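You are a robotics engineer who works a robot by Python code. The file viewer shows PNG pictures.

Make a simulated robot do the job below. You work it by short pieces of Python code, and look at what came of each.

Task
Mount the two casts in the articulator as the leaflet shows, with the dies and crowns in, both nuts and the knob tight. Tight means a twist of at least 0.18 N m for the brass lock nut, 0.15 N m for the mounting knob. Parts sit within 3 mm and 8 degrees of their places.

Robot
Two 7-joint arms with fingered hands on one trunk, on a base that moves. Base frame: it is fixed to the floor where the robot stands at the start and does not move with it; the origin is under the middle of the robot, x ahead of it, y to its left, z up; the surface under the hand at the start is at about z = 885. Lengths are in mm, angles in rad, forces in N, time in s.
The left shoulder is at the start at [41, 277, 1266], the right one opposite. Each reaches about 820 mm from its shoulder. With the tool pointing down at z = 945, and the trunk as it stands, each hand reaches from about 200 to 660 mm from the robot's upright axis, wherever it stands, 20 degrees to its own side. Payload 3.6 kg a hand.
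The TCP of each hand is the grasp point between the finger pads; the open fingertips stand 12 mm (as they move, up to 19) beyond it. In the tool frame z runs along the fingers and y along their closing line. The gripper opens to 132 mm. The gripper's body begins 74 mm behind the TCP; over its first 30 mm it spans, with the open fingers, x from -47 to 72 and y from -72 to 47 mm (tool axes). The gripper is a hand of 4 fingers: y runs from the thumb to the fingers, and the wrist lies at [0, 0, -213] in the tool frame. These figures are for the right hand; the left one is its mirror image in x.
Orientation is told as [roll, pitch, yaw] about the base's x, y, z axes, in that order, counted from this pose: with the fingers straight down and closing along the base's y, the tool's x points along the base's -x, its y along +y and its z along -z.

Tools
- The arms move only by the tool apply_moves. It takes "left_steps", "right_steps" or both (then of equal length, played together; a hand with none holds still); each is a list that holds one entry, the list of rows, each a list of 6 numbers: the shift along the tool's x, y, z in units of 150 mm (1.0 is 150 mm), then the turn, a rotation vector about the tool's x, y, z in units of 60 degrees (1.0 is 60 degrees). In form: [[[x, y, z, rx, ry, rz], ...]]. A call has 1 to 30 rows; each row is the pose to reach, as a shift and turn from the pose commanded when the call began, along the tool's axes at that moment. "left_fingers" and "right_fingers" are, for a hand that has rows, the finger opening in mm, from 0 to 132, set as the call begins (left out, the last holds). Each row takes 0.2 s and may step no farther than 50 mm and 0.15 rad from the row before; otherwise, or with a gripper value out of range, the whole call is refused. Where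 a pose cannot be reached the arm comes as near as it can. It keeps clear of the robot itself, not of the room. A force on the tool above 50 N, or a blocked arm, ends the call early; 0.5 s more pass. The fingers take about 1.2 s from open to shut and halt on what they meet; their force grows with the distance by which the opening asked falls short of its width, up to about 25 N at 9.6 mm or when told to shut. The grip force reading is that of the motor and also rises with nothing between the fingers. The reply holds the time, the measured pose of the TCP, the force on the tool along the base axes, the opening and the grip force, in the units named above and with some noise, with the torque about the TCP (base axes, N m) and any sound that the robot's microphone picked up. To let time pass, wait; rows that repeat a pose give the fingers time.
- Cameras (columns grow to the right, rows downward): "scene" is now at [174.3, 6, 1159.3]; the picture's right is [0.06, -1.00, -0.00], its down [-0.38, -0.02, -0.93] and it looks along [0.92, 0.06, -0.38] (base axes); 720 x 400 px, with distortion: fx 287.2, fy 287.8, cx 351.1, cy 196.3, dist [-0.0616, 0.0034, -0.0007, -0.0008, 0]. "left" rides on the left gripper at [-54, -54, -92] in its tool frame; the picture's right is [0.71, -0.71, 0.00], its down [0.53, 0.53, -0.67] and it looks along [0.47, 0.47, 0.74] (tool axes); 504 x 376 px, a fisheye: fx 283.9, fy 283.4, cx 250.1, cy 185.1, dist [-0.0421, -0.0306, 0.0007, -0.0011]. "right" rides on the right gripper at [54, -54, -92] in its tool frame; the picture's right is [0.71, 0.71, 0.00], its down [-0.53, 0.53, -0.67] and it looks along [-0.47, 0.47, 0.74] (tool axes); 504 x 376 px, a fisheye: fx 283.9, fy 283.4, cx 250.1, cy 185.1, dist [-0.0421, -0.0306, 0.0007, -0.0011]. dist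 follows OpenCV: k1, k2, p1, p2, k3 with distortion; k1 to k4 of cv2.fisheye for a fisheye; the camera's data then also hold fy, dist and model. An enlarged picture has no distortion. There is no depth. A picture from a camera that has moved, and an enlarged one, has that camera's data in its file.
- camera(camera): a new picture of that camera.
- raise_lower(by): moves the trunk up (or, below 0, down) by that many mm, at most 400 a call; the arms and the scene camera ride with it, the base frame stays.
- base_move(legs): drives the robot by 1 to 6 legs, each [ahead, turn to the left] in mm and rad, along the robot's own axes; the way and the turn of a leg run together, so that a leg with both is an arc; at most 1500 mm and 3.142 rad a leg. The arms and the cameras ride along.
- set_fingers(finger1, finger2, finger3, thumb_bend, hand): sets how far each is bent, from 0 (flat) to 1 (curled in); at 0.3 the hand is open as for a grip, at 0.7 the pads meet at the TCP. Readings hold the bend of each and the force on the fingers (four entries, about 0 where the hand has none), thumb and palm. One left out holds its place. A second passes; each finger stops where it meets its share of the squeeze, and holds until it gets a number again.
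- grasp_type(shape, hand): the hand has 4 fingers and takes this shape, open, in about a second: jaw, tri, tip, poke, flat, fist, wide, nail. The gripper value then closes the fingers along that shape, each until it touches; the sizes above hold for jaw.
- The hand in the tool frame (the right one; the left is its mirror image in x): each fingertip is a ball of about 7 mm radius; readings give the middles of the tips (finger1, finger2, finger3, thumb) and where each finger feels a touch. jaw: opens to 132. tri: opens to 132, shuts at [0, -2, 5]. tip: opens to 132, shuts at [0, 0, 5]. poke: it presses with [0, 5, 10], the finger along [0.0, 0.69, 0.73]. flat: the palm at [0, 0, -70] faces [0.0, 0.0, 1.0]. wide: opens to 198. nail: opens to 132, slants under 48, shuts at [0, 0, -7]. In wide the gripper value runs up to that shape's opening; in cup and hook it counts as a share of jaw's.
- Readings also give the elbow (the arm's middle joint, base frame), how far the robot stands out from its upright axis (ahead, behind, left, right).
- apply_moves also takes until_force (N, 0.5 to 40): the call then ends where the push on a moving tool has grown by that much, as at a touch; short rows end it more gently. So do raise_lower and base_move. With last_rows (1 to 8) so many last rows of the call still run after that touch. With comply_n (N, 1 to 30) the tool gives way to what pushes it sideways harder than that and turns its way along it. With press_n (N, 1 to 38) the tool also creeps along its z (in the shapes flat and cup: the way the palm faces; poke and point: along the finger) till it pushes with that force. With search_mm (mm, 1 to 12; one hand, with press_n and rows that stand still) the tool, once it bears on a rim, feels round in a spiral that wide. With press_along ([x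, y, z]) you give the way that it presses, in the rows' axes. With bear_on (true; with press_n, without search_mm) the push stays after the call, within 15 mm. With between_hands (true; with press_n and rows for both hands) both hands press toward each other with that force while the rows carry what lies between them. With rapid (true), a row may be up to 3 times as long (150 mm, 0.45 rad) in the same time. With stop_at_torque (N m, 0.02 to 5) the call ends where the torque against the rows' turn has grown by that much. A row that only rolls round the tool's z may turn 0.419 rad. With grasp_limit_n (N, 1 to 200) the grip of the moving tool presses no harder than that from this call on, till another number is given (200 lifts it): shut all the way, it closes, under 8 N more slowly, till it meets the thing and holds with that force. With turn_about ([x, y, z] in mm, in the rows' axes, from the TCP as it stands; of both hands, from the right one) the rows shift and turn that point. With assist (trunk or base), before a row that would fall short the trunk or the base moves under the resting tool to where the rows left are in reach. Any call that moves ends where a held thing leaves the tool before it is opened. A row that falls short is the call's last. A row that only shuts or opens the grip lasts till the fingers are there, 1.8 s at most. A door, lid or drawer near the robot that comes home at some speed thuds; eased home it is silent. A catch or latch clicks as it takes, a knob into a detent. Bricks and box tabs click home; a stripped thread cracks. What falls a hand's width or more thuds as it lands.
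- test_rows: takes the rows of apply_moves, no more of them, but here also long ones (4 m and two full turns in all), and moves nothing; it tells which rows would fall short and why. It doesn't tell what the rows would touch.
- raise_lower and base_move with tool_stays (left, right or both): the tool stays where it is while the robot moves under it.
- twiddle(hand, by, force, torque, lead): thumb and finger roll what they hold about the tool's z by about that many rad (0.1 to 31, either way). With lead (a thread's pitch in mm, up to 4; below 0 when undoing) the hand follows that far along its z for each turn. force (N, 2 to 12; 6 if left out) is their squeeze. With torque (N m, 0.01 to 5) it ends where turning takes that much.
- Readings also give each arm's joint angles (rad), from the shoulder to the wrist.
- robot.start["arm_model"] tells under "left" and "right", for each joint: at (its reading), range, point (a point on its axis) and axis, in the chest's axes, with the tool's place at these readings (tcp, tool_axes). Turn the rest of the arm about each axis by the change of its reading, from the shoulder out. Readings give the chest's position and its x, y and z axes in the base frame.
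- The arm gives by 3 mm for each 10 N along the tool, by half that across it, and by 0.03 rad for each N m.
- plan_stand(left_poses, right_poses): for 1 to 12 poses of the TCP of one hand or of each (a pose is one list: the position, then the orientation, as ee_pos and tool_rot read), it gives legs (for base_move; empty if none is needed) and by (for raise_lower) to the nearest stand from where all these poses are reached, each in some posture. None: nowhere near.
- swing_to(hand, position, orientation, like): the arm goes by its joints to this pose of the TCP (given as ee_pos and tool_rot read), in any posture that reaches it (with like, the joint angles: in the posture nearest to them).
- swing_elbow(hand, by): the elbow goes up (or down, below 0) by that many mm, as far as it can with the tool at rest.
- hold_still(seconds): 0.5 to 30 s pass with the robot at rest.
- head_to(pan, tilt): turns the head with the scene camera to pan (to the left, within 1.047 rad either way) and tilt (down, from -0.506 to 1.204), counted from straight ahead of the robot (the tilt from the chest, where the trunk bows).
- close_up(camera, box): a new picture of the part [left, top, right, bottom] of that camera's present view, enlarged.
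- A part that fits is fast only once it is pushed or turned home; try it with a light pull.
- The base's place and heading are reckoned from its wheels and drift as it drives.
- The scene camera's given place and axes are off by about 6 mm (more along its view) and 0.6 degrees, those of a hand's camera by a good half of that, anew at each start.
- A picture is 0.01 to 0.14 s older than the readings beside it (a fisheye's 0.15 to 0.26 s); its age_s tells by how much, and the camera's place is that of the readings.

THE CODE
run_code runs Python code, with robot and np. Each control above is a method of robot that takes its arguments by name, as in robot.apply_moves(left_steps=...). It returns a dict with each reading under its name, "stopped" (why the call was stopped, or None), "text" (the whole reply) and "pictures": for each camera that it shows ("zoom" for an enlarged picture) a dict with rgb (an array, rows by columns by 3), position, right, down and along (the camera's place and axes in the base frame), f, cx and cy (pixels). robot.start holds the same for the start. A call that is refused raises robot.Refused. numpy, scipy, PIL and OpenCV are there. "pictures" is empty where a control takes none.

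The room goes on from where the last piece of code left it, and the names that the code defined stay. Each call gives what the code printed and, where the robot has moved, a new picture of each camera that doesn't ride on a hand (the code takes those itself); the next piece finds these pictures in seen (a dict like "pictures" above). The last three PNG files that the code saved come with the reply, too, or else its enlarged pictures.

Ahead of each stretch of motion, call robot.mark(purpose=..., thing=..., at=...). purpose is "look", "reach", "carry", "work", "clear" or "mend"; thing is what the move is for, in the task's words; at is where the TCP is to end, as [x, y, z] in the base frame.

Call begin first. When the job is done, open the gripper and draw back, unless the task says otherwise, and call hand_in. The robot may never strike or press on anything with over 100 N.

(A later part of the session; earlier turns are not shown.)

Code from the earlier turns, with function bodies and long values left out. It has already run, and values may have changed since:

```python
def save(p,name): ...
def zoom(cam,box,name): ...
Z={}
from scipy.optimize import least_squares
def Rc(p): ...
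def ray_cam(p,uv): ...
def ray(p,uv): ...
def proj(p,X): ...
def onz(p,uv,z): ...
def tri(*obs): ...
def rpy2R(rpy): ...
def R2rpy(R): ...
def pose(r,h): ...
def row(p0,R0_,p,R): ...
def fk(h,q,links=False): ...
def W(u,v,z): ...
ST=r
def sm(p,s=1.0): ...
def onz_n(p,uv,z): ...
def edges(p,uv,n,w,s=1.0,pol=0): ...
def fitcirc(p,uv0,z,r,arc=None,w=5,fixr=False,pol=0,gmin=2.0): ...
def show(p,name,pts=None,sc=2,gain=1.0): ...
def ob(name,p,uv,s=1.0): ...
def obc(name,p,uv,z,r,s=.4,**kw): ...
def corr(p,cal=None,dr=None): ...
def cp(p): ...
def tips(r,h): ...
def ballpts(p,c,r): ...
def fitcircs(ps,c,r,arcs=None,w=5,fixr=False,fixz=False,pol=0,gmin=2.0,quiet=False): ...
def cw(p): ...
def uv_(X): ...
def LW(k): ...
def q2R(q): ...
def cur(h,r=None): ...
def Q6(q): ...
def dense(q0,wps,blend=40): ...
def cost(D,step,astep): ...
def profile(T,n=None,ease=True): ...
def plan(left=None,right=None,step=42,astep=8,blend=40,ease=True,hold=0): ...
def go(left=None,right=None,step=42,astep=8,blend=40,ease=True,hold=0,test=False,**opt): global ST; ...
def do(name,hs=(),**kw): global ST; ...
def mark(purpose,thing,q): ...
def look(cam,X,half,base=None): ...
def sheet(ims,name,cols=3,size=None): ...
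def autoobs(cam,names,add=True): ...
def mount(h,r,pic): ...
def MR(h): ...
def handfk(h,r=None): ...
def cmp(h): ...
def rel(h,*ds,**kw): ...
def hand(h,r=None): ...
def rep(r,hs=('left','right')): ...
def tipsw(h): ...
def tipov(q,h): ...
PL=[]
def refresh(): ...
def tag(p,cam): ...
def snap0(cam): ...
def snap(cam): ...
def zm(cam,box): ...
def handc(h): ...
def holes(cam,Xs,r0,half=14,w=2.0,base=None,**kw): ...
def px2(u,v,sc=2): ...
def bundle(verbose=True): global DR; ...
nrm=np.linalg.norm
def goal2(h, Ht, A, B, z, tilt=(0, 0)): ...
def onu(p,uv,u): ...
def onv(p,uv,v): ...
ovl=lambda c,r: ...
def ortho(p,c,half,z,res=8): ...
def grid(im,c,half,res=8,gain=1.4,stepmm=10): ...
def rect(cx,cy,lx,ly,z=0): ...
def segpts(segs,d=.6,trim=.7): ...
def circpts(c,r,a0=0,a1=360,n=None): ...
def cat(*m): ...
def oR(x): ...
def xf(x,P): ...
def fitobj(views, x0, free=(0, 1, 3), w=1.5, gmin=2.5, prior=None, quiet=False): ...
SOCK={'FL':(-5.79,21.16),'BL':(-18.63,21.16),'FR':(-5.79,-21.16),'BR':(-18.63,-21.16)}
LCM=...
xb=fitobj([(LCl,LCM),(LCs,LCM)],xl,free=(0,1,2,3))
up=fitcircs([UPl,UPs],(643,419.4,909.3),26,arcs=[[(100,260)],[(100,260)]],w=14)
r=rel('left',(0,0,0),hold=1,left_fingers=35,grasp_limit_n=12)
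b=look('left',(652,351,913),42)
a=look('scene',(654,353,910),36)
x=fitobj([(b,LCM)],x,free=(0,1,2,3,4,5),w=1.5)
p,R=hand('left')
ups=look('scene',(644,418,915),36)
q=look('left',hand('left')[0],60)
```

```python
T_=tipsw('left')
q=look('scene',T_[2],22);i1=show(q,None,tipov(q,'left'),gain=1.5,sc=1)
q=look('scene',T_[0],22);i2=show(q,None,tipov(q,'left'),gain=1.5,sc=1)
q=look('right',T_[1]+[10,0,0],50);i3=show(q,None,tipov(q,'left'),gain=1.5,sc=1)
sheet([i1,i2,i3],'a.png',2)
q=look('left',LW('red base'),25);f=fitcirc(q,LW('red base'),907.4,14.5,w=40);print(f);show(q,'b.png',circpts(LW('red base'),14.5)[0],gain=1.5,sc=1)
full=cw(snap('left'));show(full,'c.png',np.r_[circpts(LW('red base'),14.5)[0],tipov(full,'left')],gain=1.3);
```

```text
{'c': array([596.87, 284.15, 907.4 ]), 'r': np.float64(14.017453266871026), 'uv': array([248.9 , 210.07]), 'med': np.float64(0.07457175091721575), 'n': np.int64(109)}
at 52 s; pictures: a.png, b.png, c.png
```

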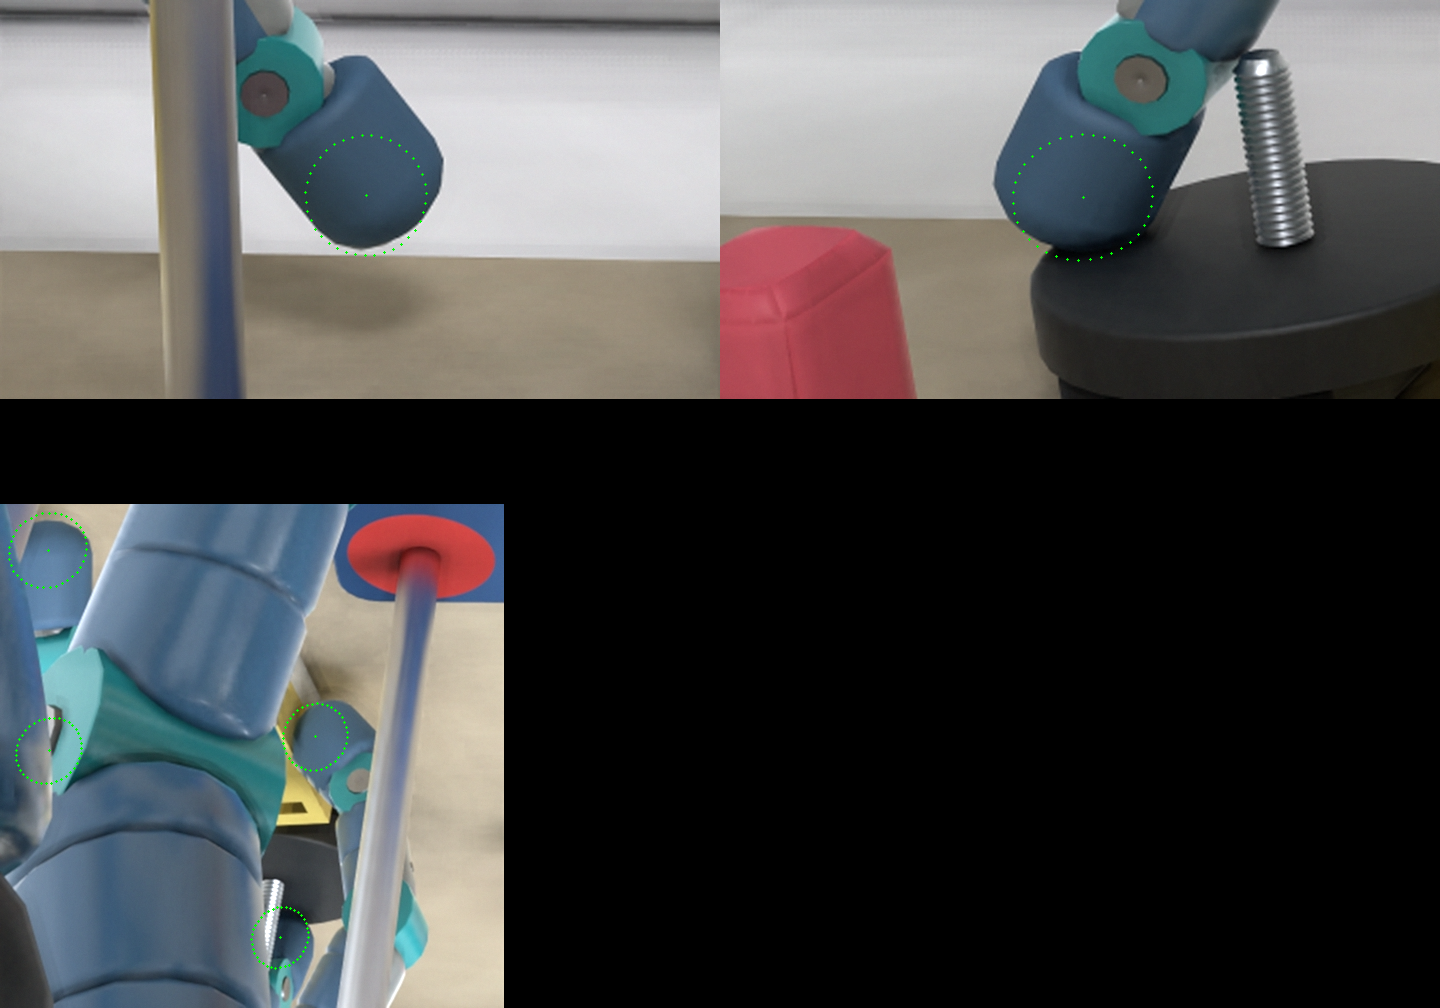

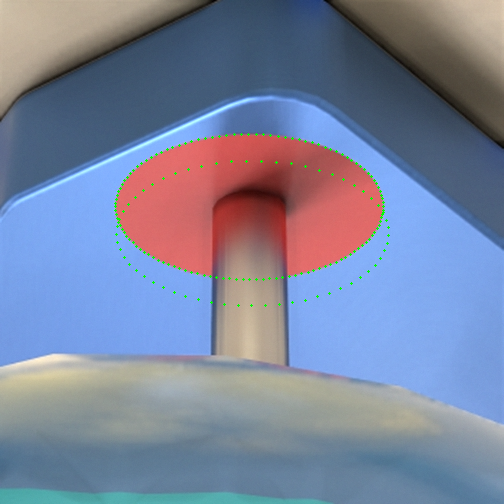

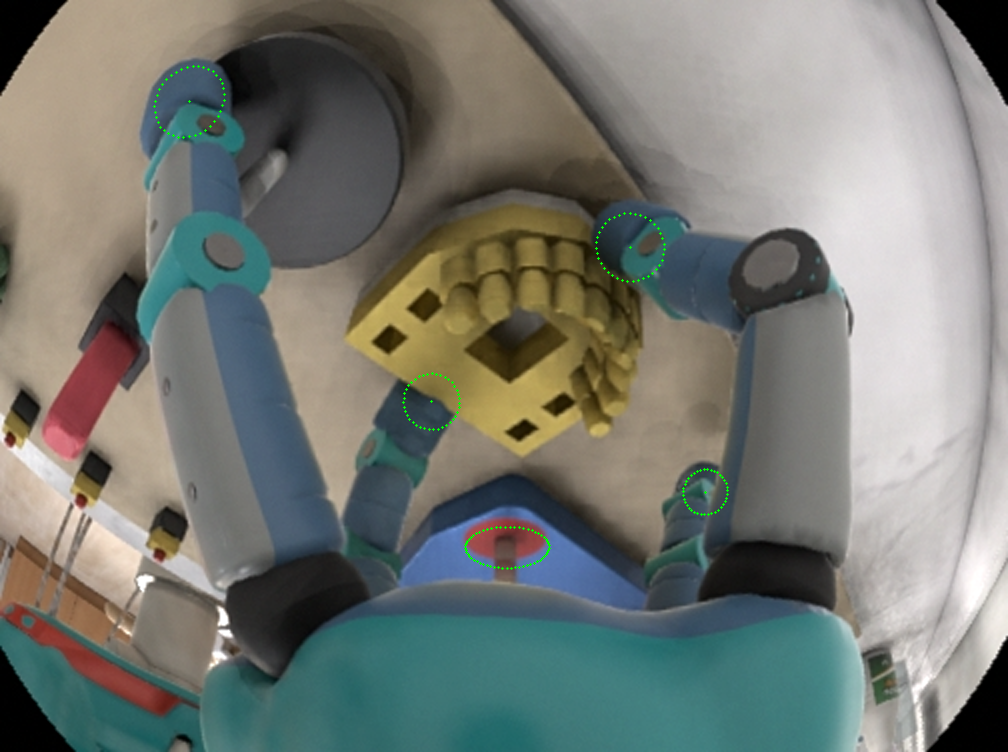

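```python
AC=(LW('pinB')+LW('pinF'))/2;d_=LW('pinB')-LW('ring');AY=np.degrees(np.arctan2(d_[1],d_[0]));d_=LW('red base')-LW('blue base');print(AC,AY,np.degrees(np.arctan2(-d_[0],d_[1])))
c=cur('left')
mark("carry","lower cast",(AC[0],AC[1],937))
wp1=[(c[0],c[1]+1.5,945,c[3]),(c[0],c[1]+1.5,1048,c[3]),(560,340,1048,0),(535,260,1040,-80)]
kw,Qs=plan(left=wp1,astep=8.5,blend=[10,25,50]);print(len(Qs['left']))
go(left=wp1,astep=8.5,blend=[10,25,50],test=True)
```

```text
[533.66 225.02 921.02] -0.23202689396855 -0.2477661616223878
25
rows 25 every row is in reach
left fingertips at the last pose, as now bent (base frame): [[575.0, 44.0, 1043.0], [611.0, 127.0, 1037.0], [585.0, 210.0, 1040.0], [549.0, 131.0, 1037.0]]
at 52 s; pictures: scene
```

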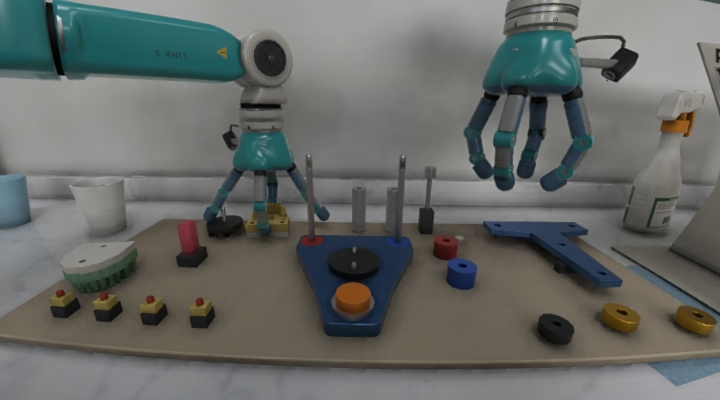

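```python
wp1=wp1[:-1]+[(AC[0]-1,250,1040,-86),(AC[0]-1,AC[1]-.5,1000,-90.2),(AC[0]-1,AC[1]-.5,949,-90.2)]
kw,Qs=plan(left=wp1,astep=8.5,blend=[10,25,50,25,15],step=45);n=len(Qs['left']);print(n)
r=go(left=wp1,astep=8.5,blend=[10,25,50,25,15],step=45,hold=min(2,30-n))
p,R=hand('left');x0=[AC[0],AC[1],p[2]-2,179.8]
b=look('left',x0[:3],42);a=look('scene',x0[:3],40);e=look('right',np.array(x0[:3])-[0,0,10],48)
show(a,'a.png',xf(x0,LCM[0]),gain=1.4);show(e,'b.png',xf(x0,LCM[0]),gain=1.4)
x=fitobj([(b,LCM)],x0,free=(0,1,2,3,4,5),w=2.5);show(b,'c.png',gain=1.3,sc=2);print((x[:3]-p)@R)
```

```text
28
  > left_mean force: [0.12, -0.3, -0.97]
  > left_touch: [-, [0.1, 27.0, 5.0], -, [0.1, -26.9, 5.0]]
  > left joints allow a turn about the tool's z of: [1.222, -4.887]
left t=58.2 [531.22 224.57 949.67 -90.6   -0.06   0.25] ee-d [0.02 0.17 0.83] F [ 0.49  0.12 -0.8 ] T [0.034, 0.029, 0.03] open 50.2 grip 11.6 [0.1, 10.2, 0.0, 0.0, 10.3, 0.0] j [1.463, -1.614, 1.609, -1.796]
  fit [532.44 225.34 949.23 179.53  -0.26  -0.44] med 0.020 mm n 381
[0.78 1.21 0.43]
at 58 s; pictures: scene, a.png, b.png, c.png
```

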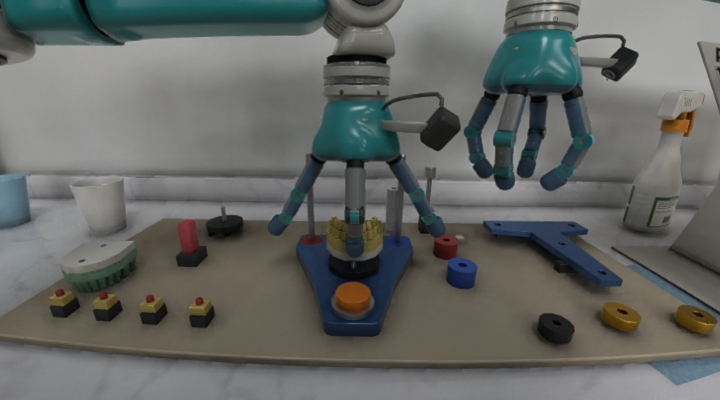

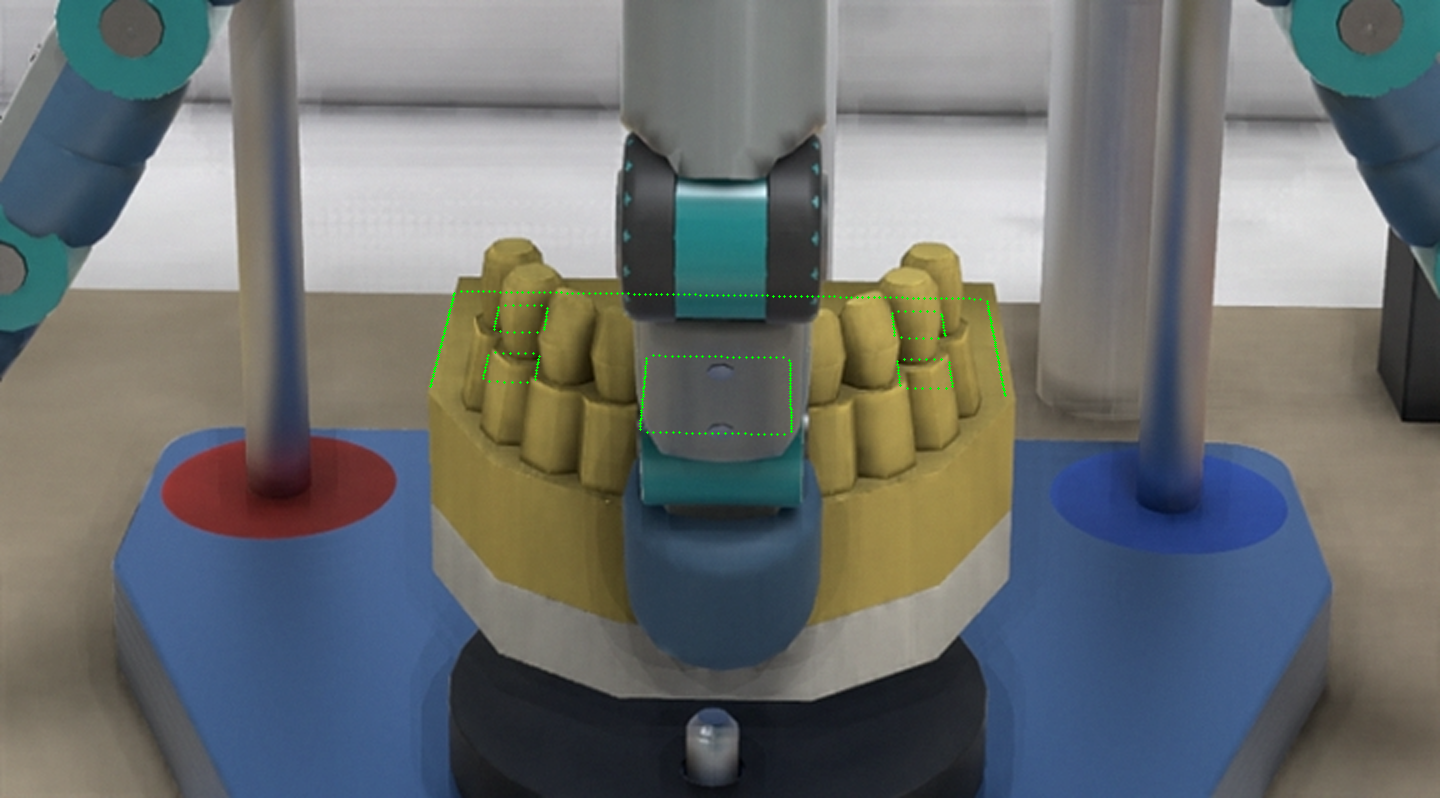

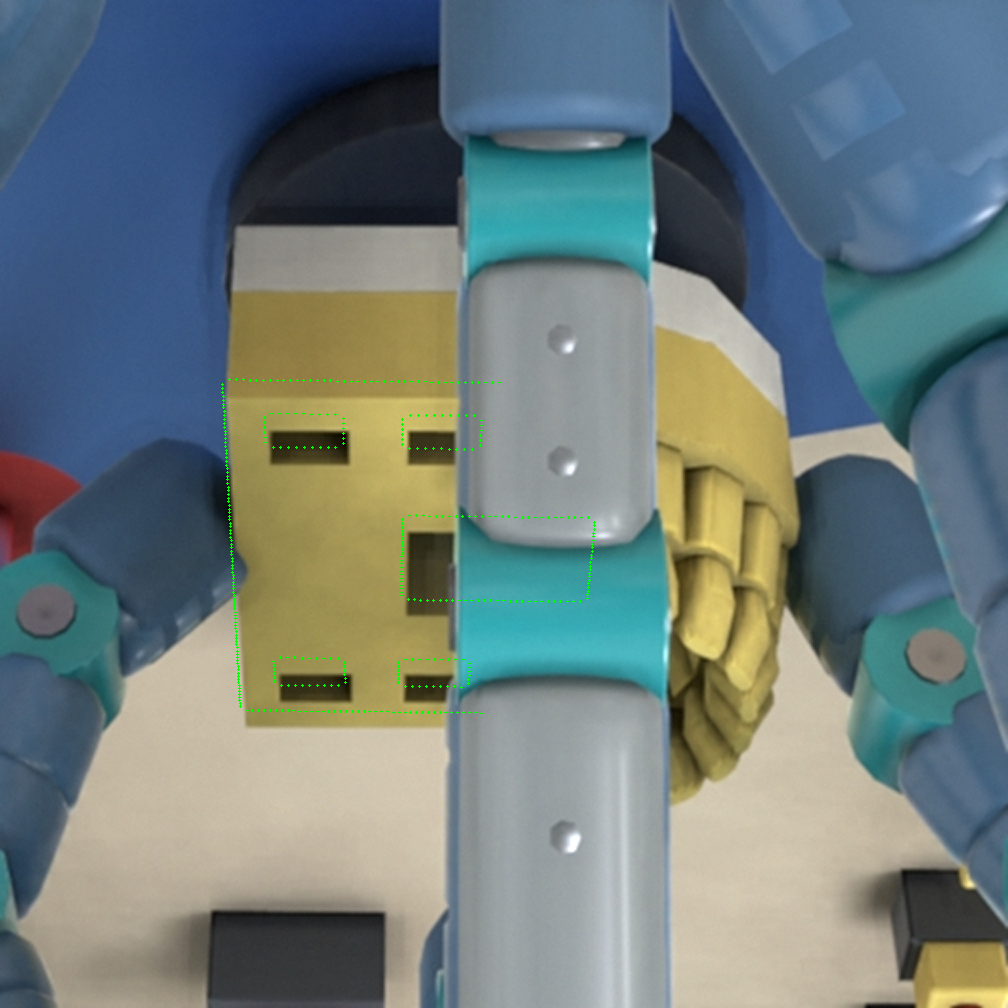

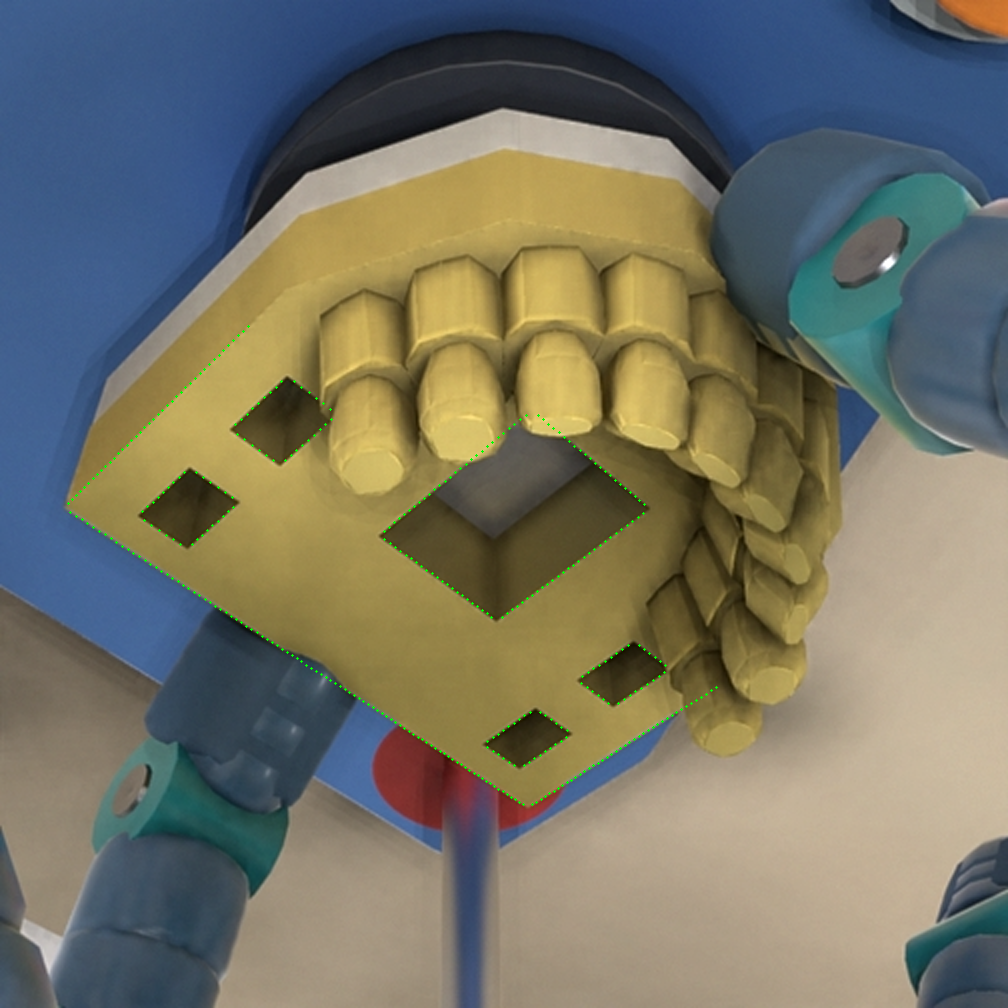

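```python
a.pop('_ov',0);e.pop('_ov',0)
Ms=segpts([((-26,28.95,0),(2,28.95,0)),((-26,-28.95,0),(2,-28.95,0)),((-26,-28.95,0),(-26,-24,0)),((-26,28.95,0),(-26,24,0)),((-26,-16,0),(-26,-12,0)),((-26,16,0),(-26,12,0))])
Mr=segpts(rect(*SOCK['BL'],7.3,5.3)+rect(*SOCK['BR'],7.3,5.3)+[((-26,28.95,0),(-26,8,0)),((-26,-28.95,0),(-26,-8,0)),((-26,28.95,0),(-26,28.95,-20)),((-26,28.95,-20),(-6,28.95,-20)),((-26,-28.95,0),(-6,-28.95,0)),((-9.3,-7.4,0),(-9.3,7.4,0))])
x2=fitobj([(a,Ms),(e,Mr)],x,free=(0,1,2,3),w=1.5)
ims=autoobs('right',['bluesp','Tl'],add=False)+autoobs('left',['blue base'],add=False)
fitcircs([b],(AC[0],AC[1],915.3),28,arcs=[[(-40,40)]],fixr=True,fixz=True,w=8)
fitcircs([e],(AC[0],AC[1],915.3),28,arcs=[[(-80,-20),(40,70)]],fixr=True,fixz=True,w=6)
sheet([show(a,None,gain=1.4,sc=1),show(e,None,gain=1.4,sc=1)],'a.png')
```

```text
fit [533.07 224.46 949.8  179.98  -0.26  -0.44] med 0.033 mm n 343
right bluesp d [ 0.08 -0.37  0.  ] r 4.51 med 0.05 n 120 
right Tl d [-0.02 -0.36  0.  ] r 4.80 med 0.27 n 120 
left blue base d [ 1.03 -0.37  0.  ] r 14.75 med 0.73 n 44 REJECT
  circle [533.49 225.43 915.3 ] r 28.00 med 0.21 n 26
  circle [534.09 224.34 915.3 ] r 28.00 med 0.41 n 26
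at 58 s; pictures: a.png
```

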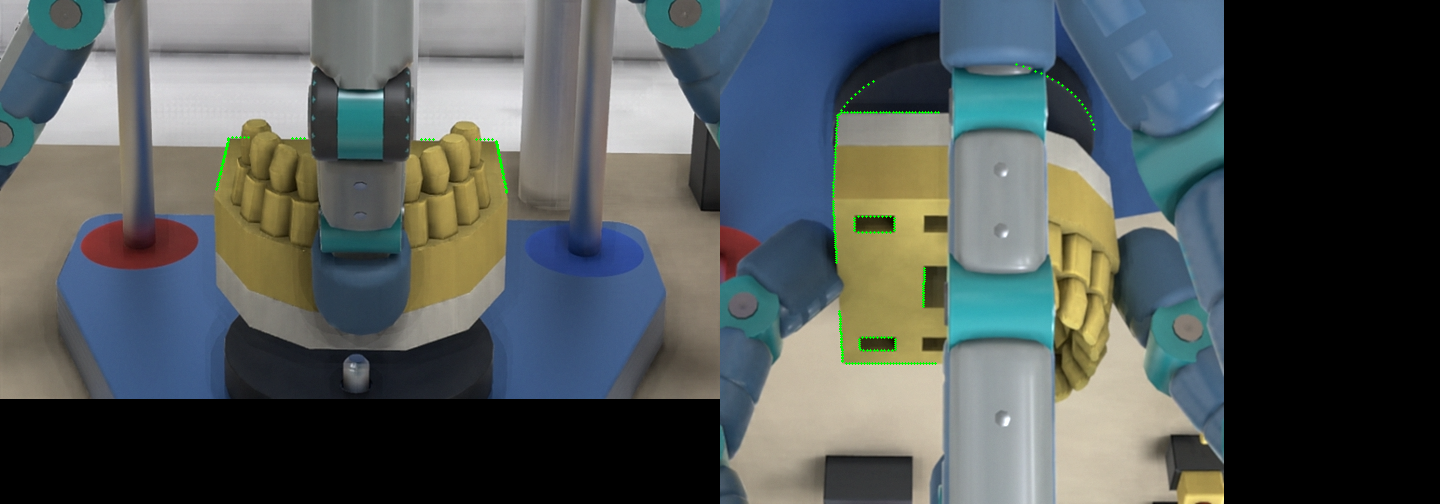

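```python
r=rel('left',(.6,.55,-4,-.2),(.6,.55,-17,-.2),step=3,until_force=5,blend=1)
p,R=hand('left')
a=look('scene',(533,225,925),40);e=look('right',(533,225,925),48)
x2=fitobj([(a,Ms),(e,Mr)],[AC[0],AC[1],p[2]+.3,179.8],free=(0,1,2,3),w=1.5)
sheet([show(a,None,gain=1.4,sc=1),show(e,None,gain=1.4,sc=1)],'a.png')
```

```text
> left_touch: [-, [-0.5, 26.5, 4.4], -, [0.0, -27.4, 5.7]]
  > left joints allow a turn about the tool's z of: [1.047, -4.887]
left t=59.8 [533.12 224.04 934.7  -90.53  -0.11   0.31] ee-d [-0.13  0.29  0.8 ] F [-2.06  0.44  0.4 ] T [0.005, 0.022, 0.01] open 50.3 grip 12.4 [0.0, 10.0, 0.0, 0.1, 11.7, 0.0] j [1.449, -1.634, 1.588, -1.805]
  fit [534.   224.48 935.2  179.53   0.     0.  ] med 0.030 mm n 345
at 60 s; pictures: scene, a.png
```

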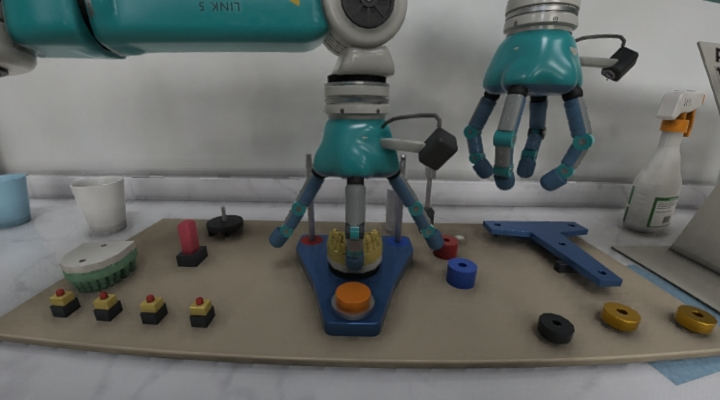

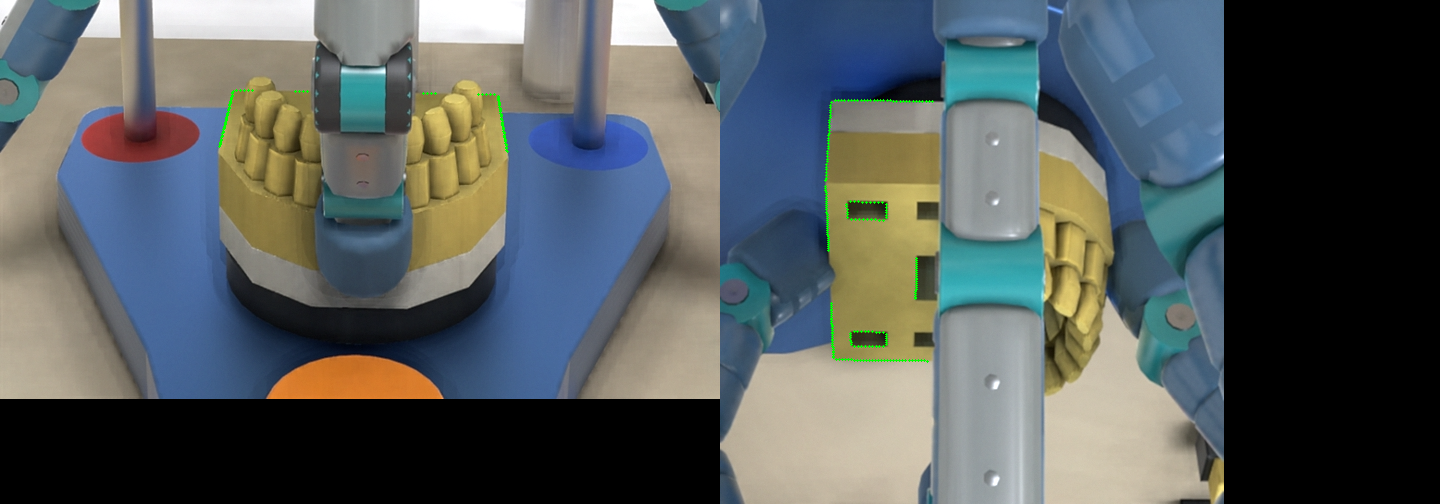

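```python
Ds=look('scene',LW('die4')-[0,0,8],16);show(Ds,'a.png',gain=1.5)
print([LW('die%d'%i) for i in (1,2,3,4)])
q=cw(Z['L1b']);d4=LW('die4');d3=LW('die3')
sheet([grid(ortho(q,d4,15,911.5,20),0,15,20,stepmm=5),grid(ortho(q,d3,15,911.5,20),0,15,20,stepmm=5)],'b.png')
Bs=look('scene',(556,422,918),32);show(Bs,'c.png',gain=1.5);
```

```text
[array([458.3 , 489.4 , 916.42]), array([458.26, 444.57, 916.61]), array([458.19, 399.75, 916.5 ]), array([458.31, 355.27, 916.38])]
at 60 s; pictures: a.png, b.png, c.png
```

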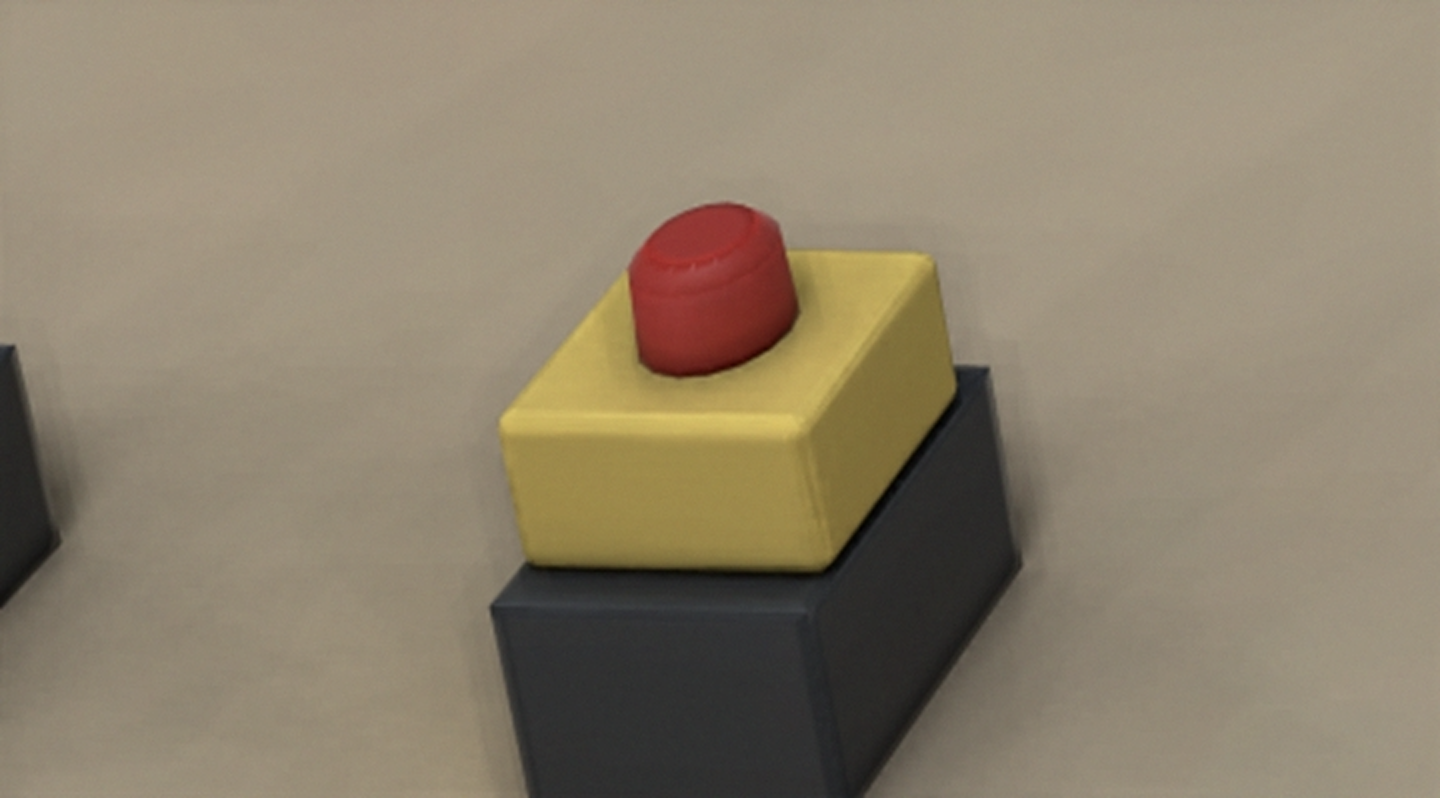

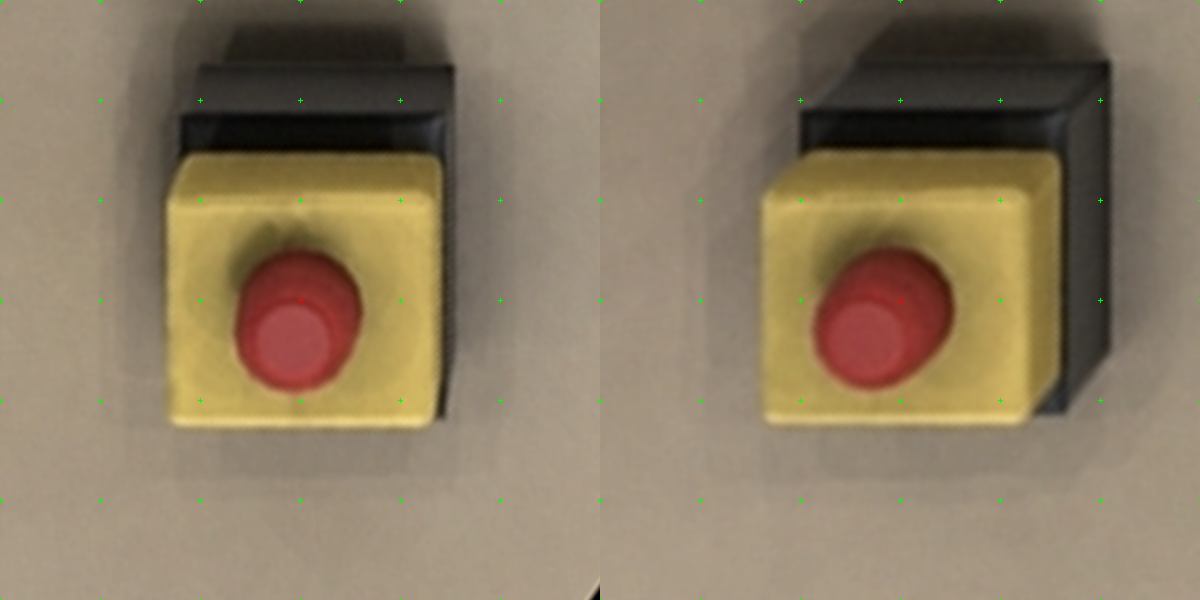

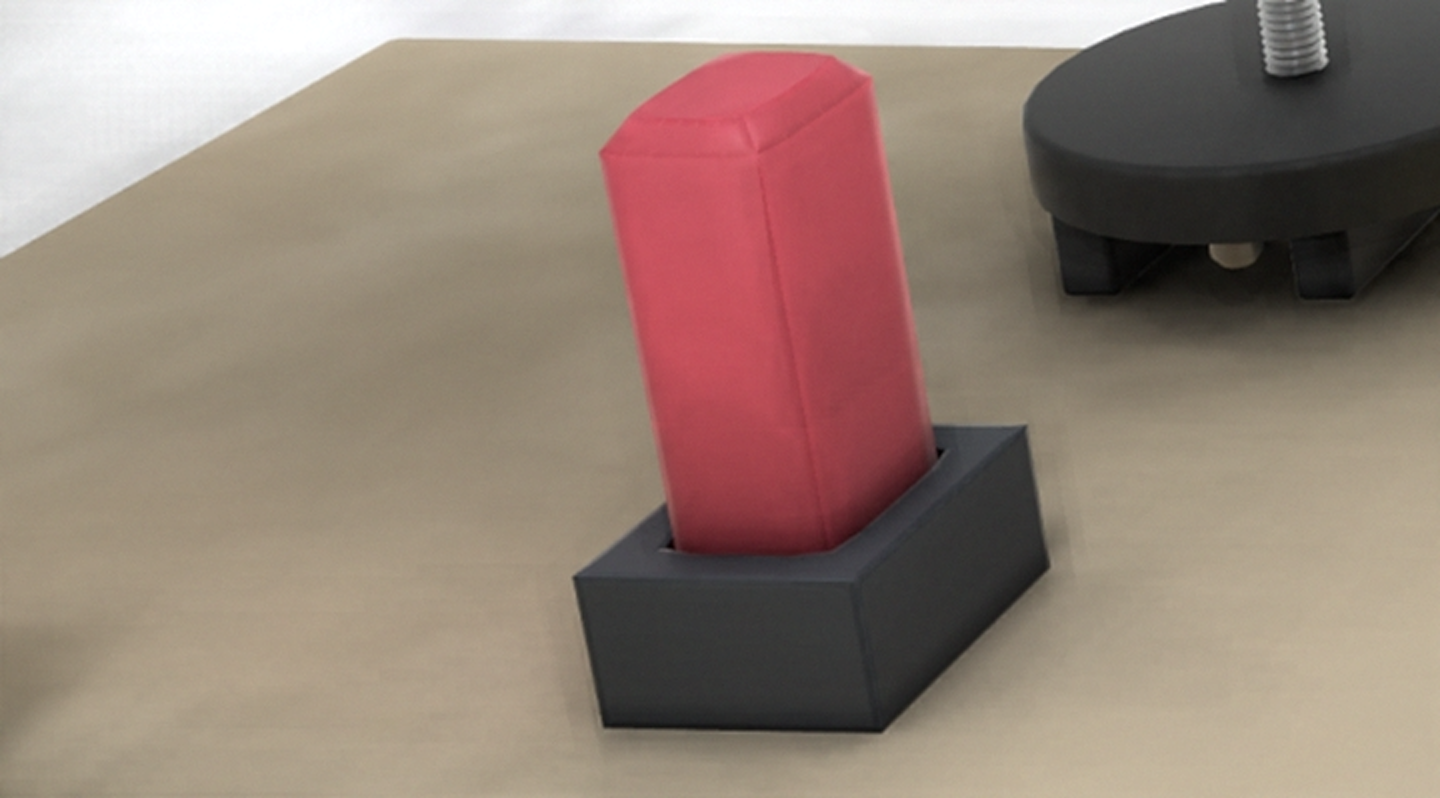

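```python
c=cur('left');d4=LW('die4')
mark("clear","lower cast",(c[0],c[1],985))
r=rel('left',(0,0,.5),hold=1,left_fingers=66)
mark("reach","die",(d4[0],d4[1],930))
wp=[(c[0],c[1],990,c[3]),(465,c[1]+15,992,c[3]+12),(455,330,975,-8,0,-8),(d4[0],d4[1],955,0,0,-10),(d4[0],d4[1],932,0,0,-10)]
go(left=wp,blend=[22,25,25,10],test=True)
kw,Qs=plan(left=wp,blend=[22,25,25,10]);print(Qs['left'])
```

```text
> left joints allow a turn about the tool's z of: [1.047, -4.887]
left t=61.5 [534.11 224.76 934.33 -90.49  -0.09   0.29] ee-d [-0.08 -0.08  0.37] F [-0.28  1.17  0.7 ] T [0.022, 0.036, 0.0] open 66.0 grip 0.1 [0.0, 0.1, 0.0, 0.1, 0.0, 0.1] j [1.449, -1.635, 1.588, -1.805]
rows 15 every row is in reach
left fingertips at the last pose, as now bent (base frame): [[616.0, 219.0, 958.0], [537.0, 278.0, 927.0], [438.0, 261.0, 922.0], [519.0, 201.0, 927.0]]
[[533.68 224.45 958.34 -90.51  -0.05   0.16]
 [517.23 227.54 990.03 -87.73  -0.     0.  ]
 [480.89 236.41 991.36 -80.66   0.    -0.08]
 [468.54 246.13 990.36 -73.06   0.    -0.71]
 [463.81 255.88 988.8  -65.48   0.    -1.49]
 [462.07 265.65 987.03 -57.9    0.    -2.34]
 [461.   275.42 985.2  -50.32   0.    -3.2 ]
 [459.93 285.19 983.37 -42.75   0.    -4.06]
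 [458.85 294.96 981.55 -35.17   0.    -4.92]
 [457.78 304.73 979.72 -27.59   0.    -5.78]
 [456.79 314.79 977.54 -20.02   0.    -6.66]
 [456.12 325.9  974.08 -12.46   0.    -7.61]
 [456.37 340.06 966.9   -4.93   0.    -8.79]
 [458.28 355.09 948.    -0.06   0.    -9.99]
 [458.31 355.27 932.     0.     0.   -10.  ]]
at 62 s; pictures: scene
```

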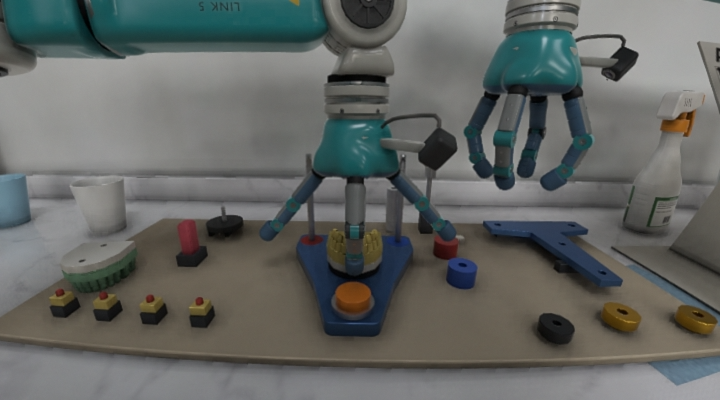

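```python
wp=[(c[0],c[1],990,c[3]),(465,c[1]+15,992,c[3]+12),(455,330,975,-8,0,-8),(d4[0],d4[1],960,0,0,-10),(d4[0],d4[1],942,0,0,-10)]
r=go(left=wp,blend=[22,25,25,10],hold=2)
save(snap('left'),'a.png')
b=look('left',d4-[0,0,8],20);show(b,'b.png',gain=1.4)
a=look('scene',(533,225,930),40);e=look('right',(533,225,930),48)
Mr2=segpts(rect(*SOCK['BL'],7.3,5.3)+rect(*SOCK['BR'],7.3,5.3)+rect(*SOCK['FL'],7.3,5.3)+rect(*SOCK['FR'],7.3,5.3)+rect(0,0,18.6,14.8)+[((-26,28.95,0),(-26,-28.95,0)),((-26,28.95,0),(-26,28.95,-20)),((-26,28.95,-20),(2,28.95,-20)),((-26,-28.95,0),(-2,-28.95,0))])
CAST=fitobj([(a,Ms),(e,Mr2)],x2,free=(0,1,2,3),w=1.)
sheet([show(a,None,gain=1.4,sc=1),show(e,None,gain=1.4,sc=1)],'c.png')
```

```text
> left_mean force: [0.12, -0.4, 0.18]
  > left joints allow a turn about the tool's z of: [2.967, -2.967]
left t=65.1 [459.15 354.75 941.44  -0.1   -0.05 -10.14] ee-d [ 0.44 -0.72  0.46] F [-0.35 -0.7  -0.2 ] T [-0.014, 0.017, 0.03] open 66.1 grip 0.1 [0.0, 0.1, 0.0, 0.1, 0.0, 0.0] j [2.197, -1.792, 1.597, 0.04]
  fit [533.98 224.47 934.87 179.62   0.     0.  ] med 0.037 mm n 516
at 65 s; pictures: scene, a.png, b.png, c.png
```

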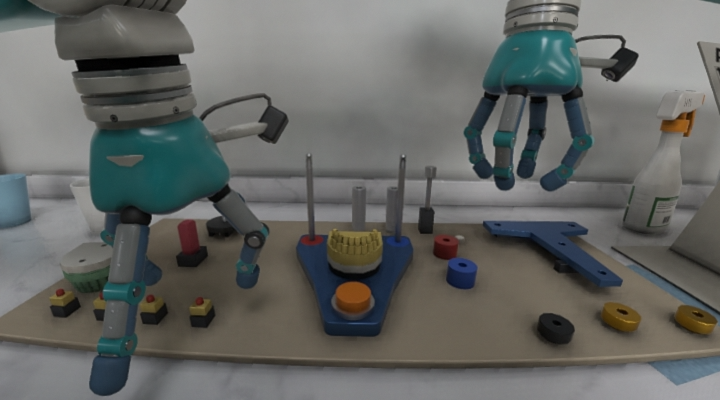

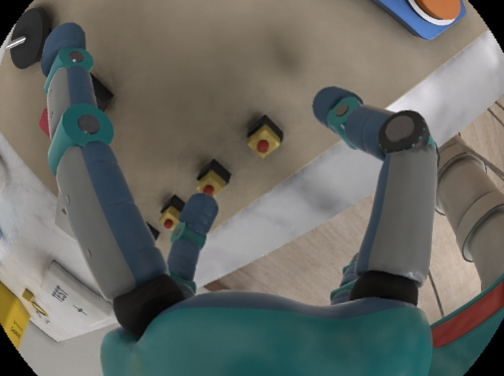

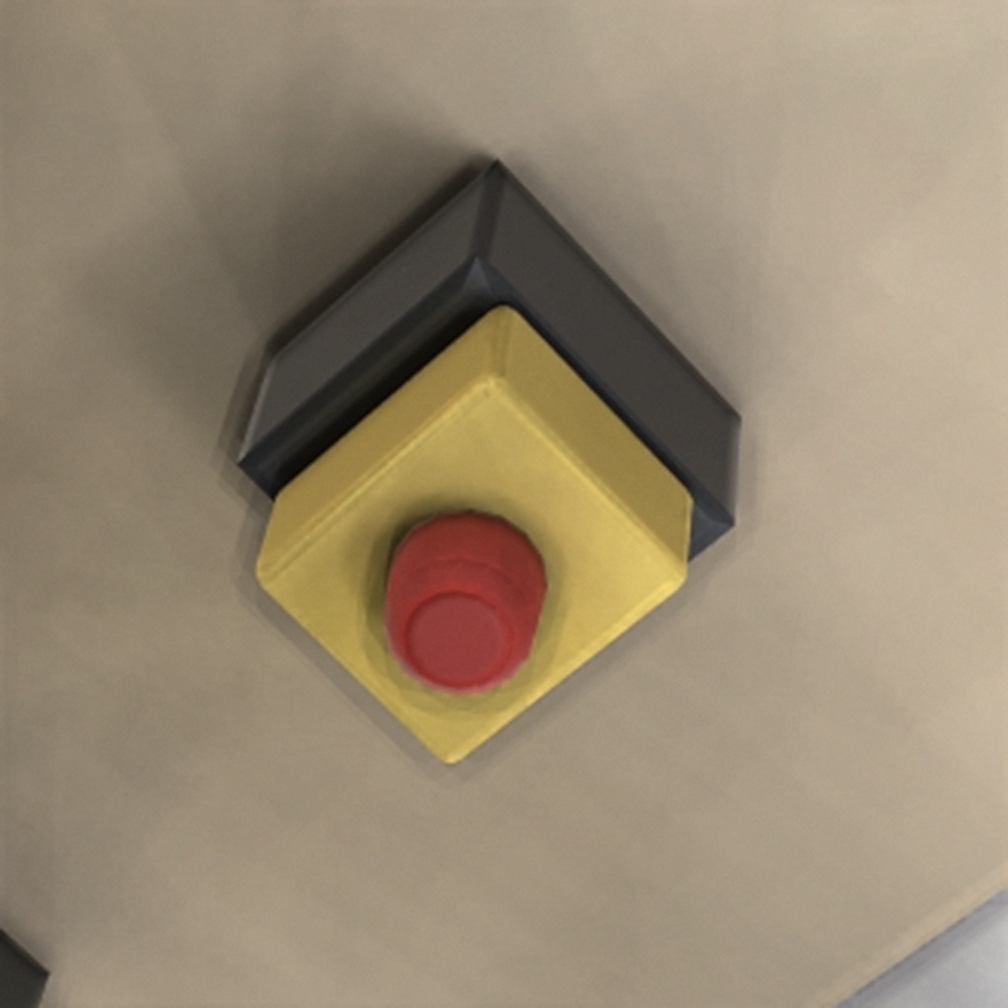

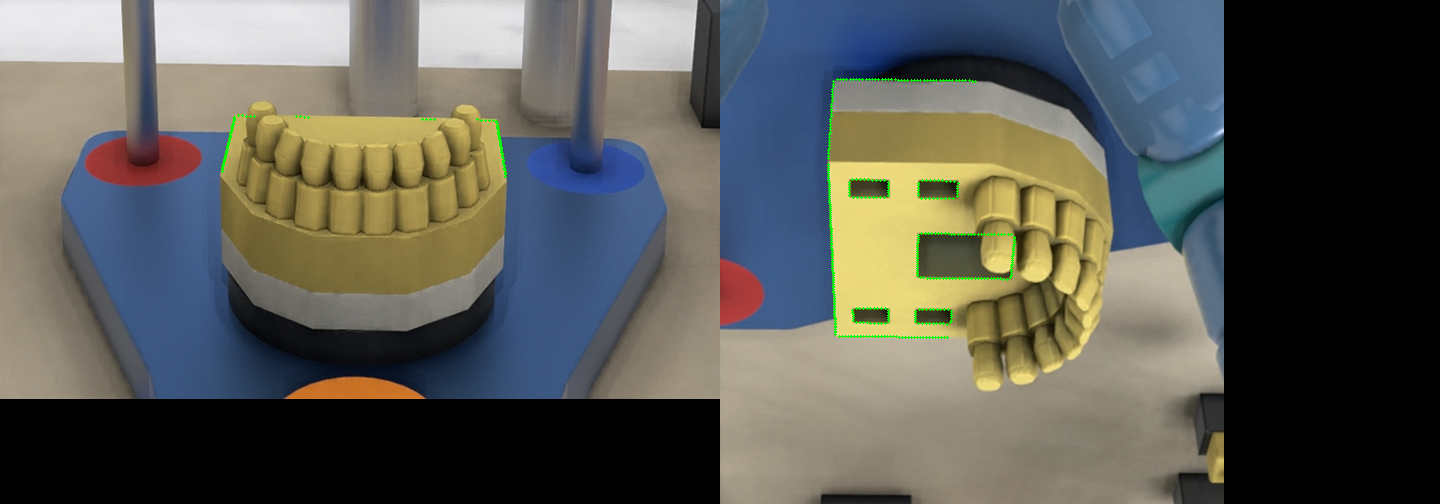

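```python
import itertools
def boxsil(x,p,dims,rho=0.,zc=0.,d=.4,trim=.9,skip=None):
    x=Q6(x);cam=(p['position']-x[:3])@oR(x);hd=np.array(dims)/2-rho;c0=np.array([0,0,zc]);P=[];T=[]
    for ax in range(3):
        i,j=[k for k in range(3) if k!=ax]
        for si,sj in itertools.product((-1,1),(-1,1)):
            vi=(cam-c0)[i]*si>hd[i];vj=(cam-c0)[j]*sj>hd[j]
            if vi==vj: continue
            m=c0.copy();m[i]+=si*hd[i];m[j]+=sj*hd[j];t=np.zeros(3);t[ax]=1
            n=np.cross(t,cam-m);n/=nrm(n)
            if n[i]*si+n[j]*sj<0: n=-n
            L=hd[ax]+rho-trim
            for s in np.linspace(-L,L,max(2,int(2*L/d))):
                q=m+s*t+rho*n
                if skip is None or not skip(q): P.append(q);T.append(t)
    return np.array(P),np.array(T)
def cylsil(x,p,r0,r1,z0,z1,c=(0,0),n=12,sides=(-1,1)):
    x=Q6(x);cam=(p['position']-x[:3])@oR(x);d=cam[:2]-c;L=nrm(d);d/=L;P=[];T=[]
    for s in sides:
        for f in np.linspace(0,1,n):
            r=r0+(r1-r0)*f;z=z0+(z1-z0)*f;k=(r1-r0)/(z1-z0)
            ca=np.clip((r+k*(cam[2]-z))/L,-1,1);e=ca*d+s*np.sqrt(1-ca*ca)*np.array([-d[1],d[0]])
            P.append([c[0]+r*e[0],c[1]+r*e[1],z]);t=np.array([k*e[0],k*e[1],1]);T.append(t/nrm(t))
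    return np.array(P),np.array(T)
def fitgen(build,y0,w=1.2,gmin=2.5,sig=None):
    # build(y)-> list of (picture, world points, world tangents)
    y=np.array(y0,float);y00=y.copy()
    for ww in (w,w*.7,w*.45,.4,.3):
        D=[]
        for p,P,T in build(y):
            px=p['f']/nrm(P.mean(0)-p['position']);uv=proj(p,P);t=proj(p,P+.01*T)-uv;t/=nrm(t,axis=1)[:,None]+1e-12;n=np.c_[t[:,1],-t[:,0]]
            E,g=edges(p,uv,n,max(2.5,ww*px));D.append((n,E,g>gmin,px))
        def res(z):
            r_=[((proj(p,P)-E)*n).sum(1)[ok]/px/.1 for (p,P,T),(n,E,ok,px) in zip(build(z),D)]
            if sig is not None: r_.append((z-y00)/np.array(sig)*3)
            return np.concatenate(r_)
        s=least_squares(res,y,loss='cauchy',f_scale=max(1,ww*3));y=s.x
    for p,P,T in build(y): p.setdefault('_ov',[]).append(proj(p,P))
    print('  fit',y,'med %.3f n %d'%(np.median(abs(s.fun))*.1,len(s.fun)));return y
def wm(x,m): x=Q6(x);return xf(x,m[0]),m[1]@oR(x).T
def boxN(x,p,dims,rho,zc,N=20,trim=.9):
    x=Q6(x);cam=(p['position']-x[:3])@oR(x);hd=np.array(dims)/2-rho;c0=np.array([0,0,zc]);P=[];T=[]
    for ax in range(3):
        i,j=[k for k in range(3) if k!=ax]
        for si,sj in itertools.product((-1,1),(-1,1)):
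            if ((cam-c0)[i]*si>hd[i])==((cam-c0)[j]*sj>hd[j]): continue
            m=c0.copy();m[i]+=si*hd[i];m[j]+=sj*hd[j];t=np.zeros(3);t[ax]=1
            n=np.cross(t,cam-m);n/=nrm(n)
            if n[i]*si+n[j]*sj<0: n=-n
            L=hd[ax]+rho-trim;s=np.linspace(-L,L,N)[:,None];P.append(m+s*t+rho*n);T.append(np.tile(t,(N,1)))
    return np.concatenate(P),np.concatenate(T)
a=look('scene',d4-[0,0,8],16);b=look('left',d4-[0,0,8],16)
def build(y):
    x=[y[0],y[1],y[2],y[3]];xb_=[y[0]+y[7],y[1]+y[8],y[2],y[3]]
    return [(a,*wm(x,boxN(x,a,y[4:7],.6,-y[6]/2))),(b,*wm(xb_,boxN(xb_,b,y[4:7],.6,-y[6]/2)))]
y=fitgen(build,[d4[0],d4[1],911.8,0,11.6,13.2,7.3,0,0],w=1.5,sig=[9,9,3,9,9,9,9,.7,.7])
sheet([show(a,None,gain=1.4,sc=1),show(b,None,gain=1.4,sc=1)],'a.png')
```

```text
fit [458.04 355.46 911.8   -0.12  11.88  13.4    7.8   -0.     1.25] med 0.013 n 242
at 65 s; pictures: a.png
```

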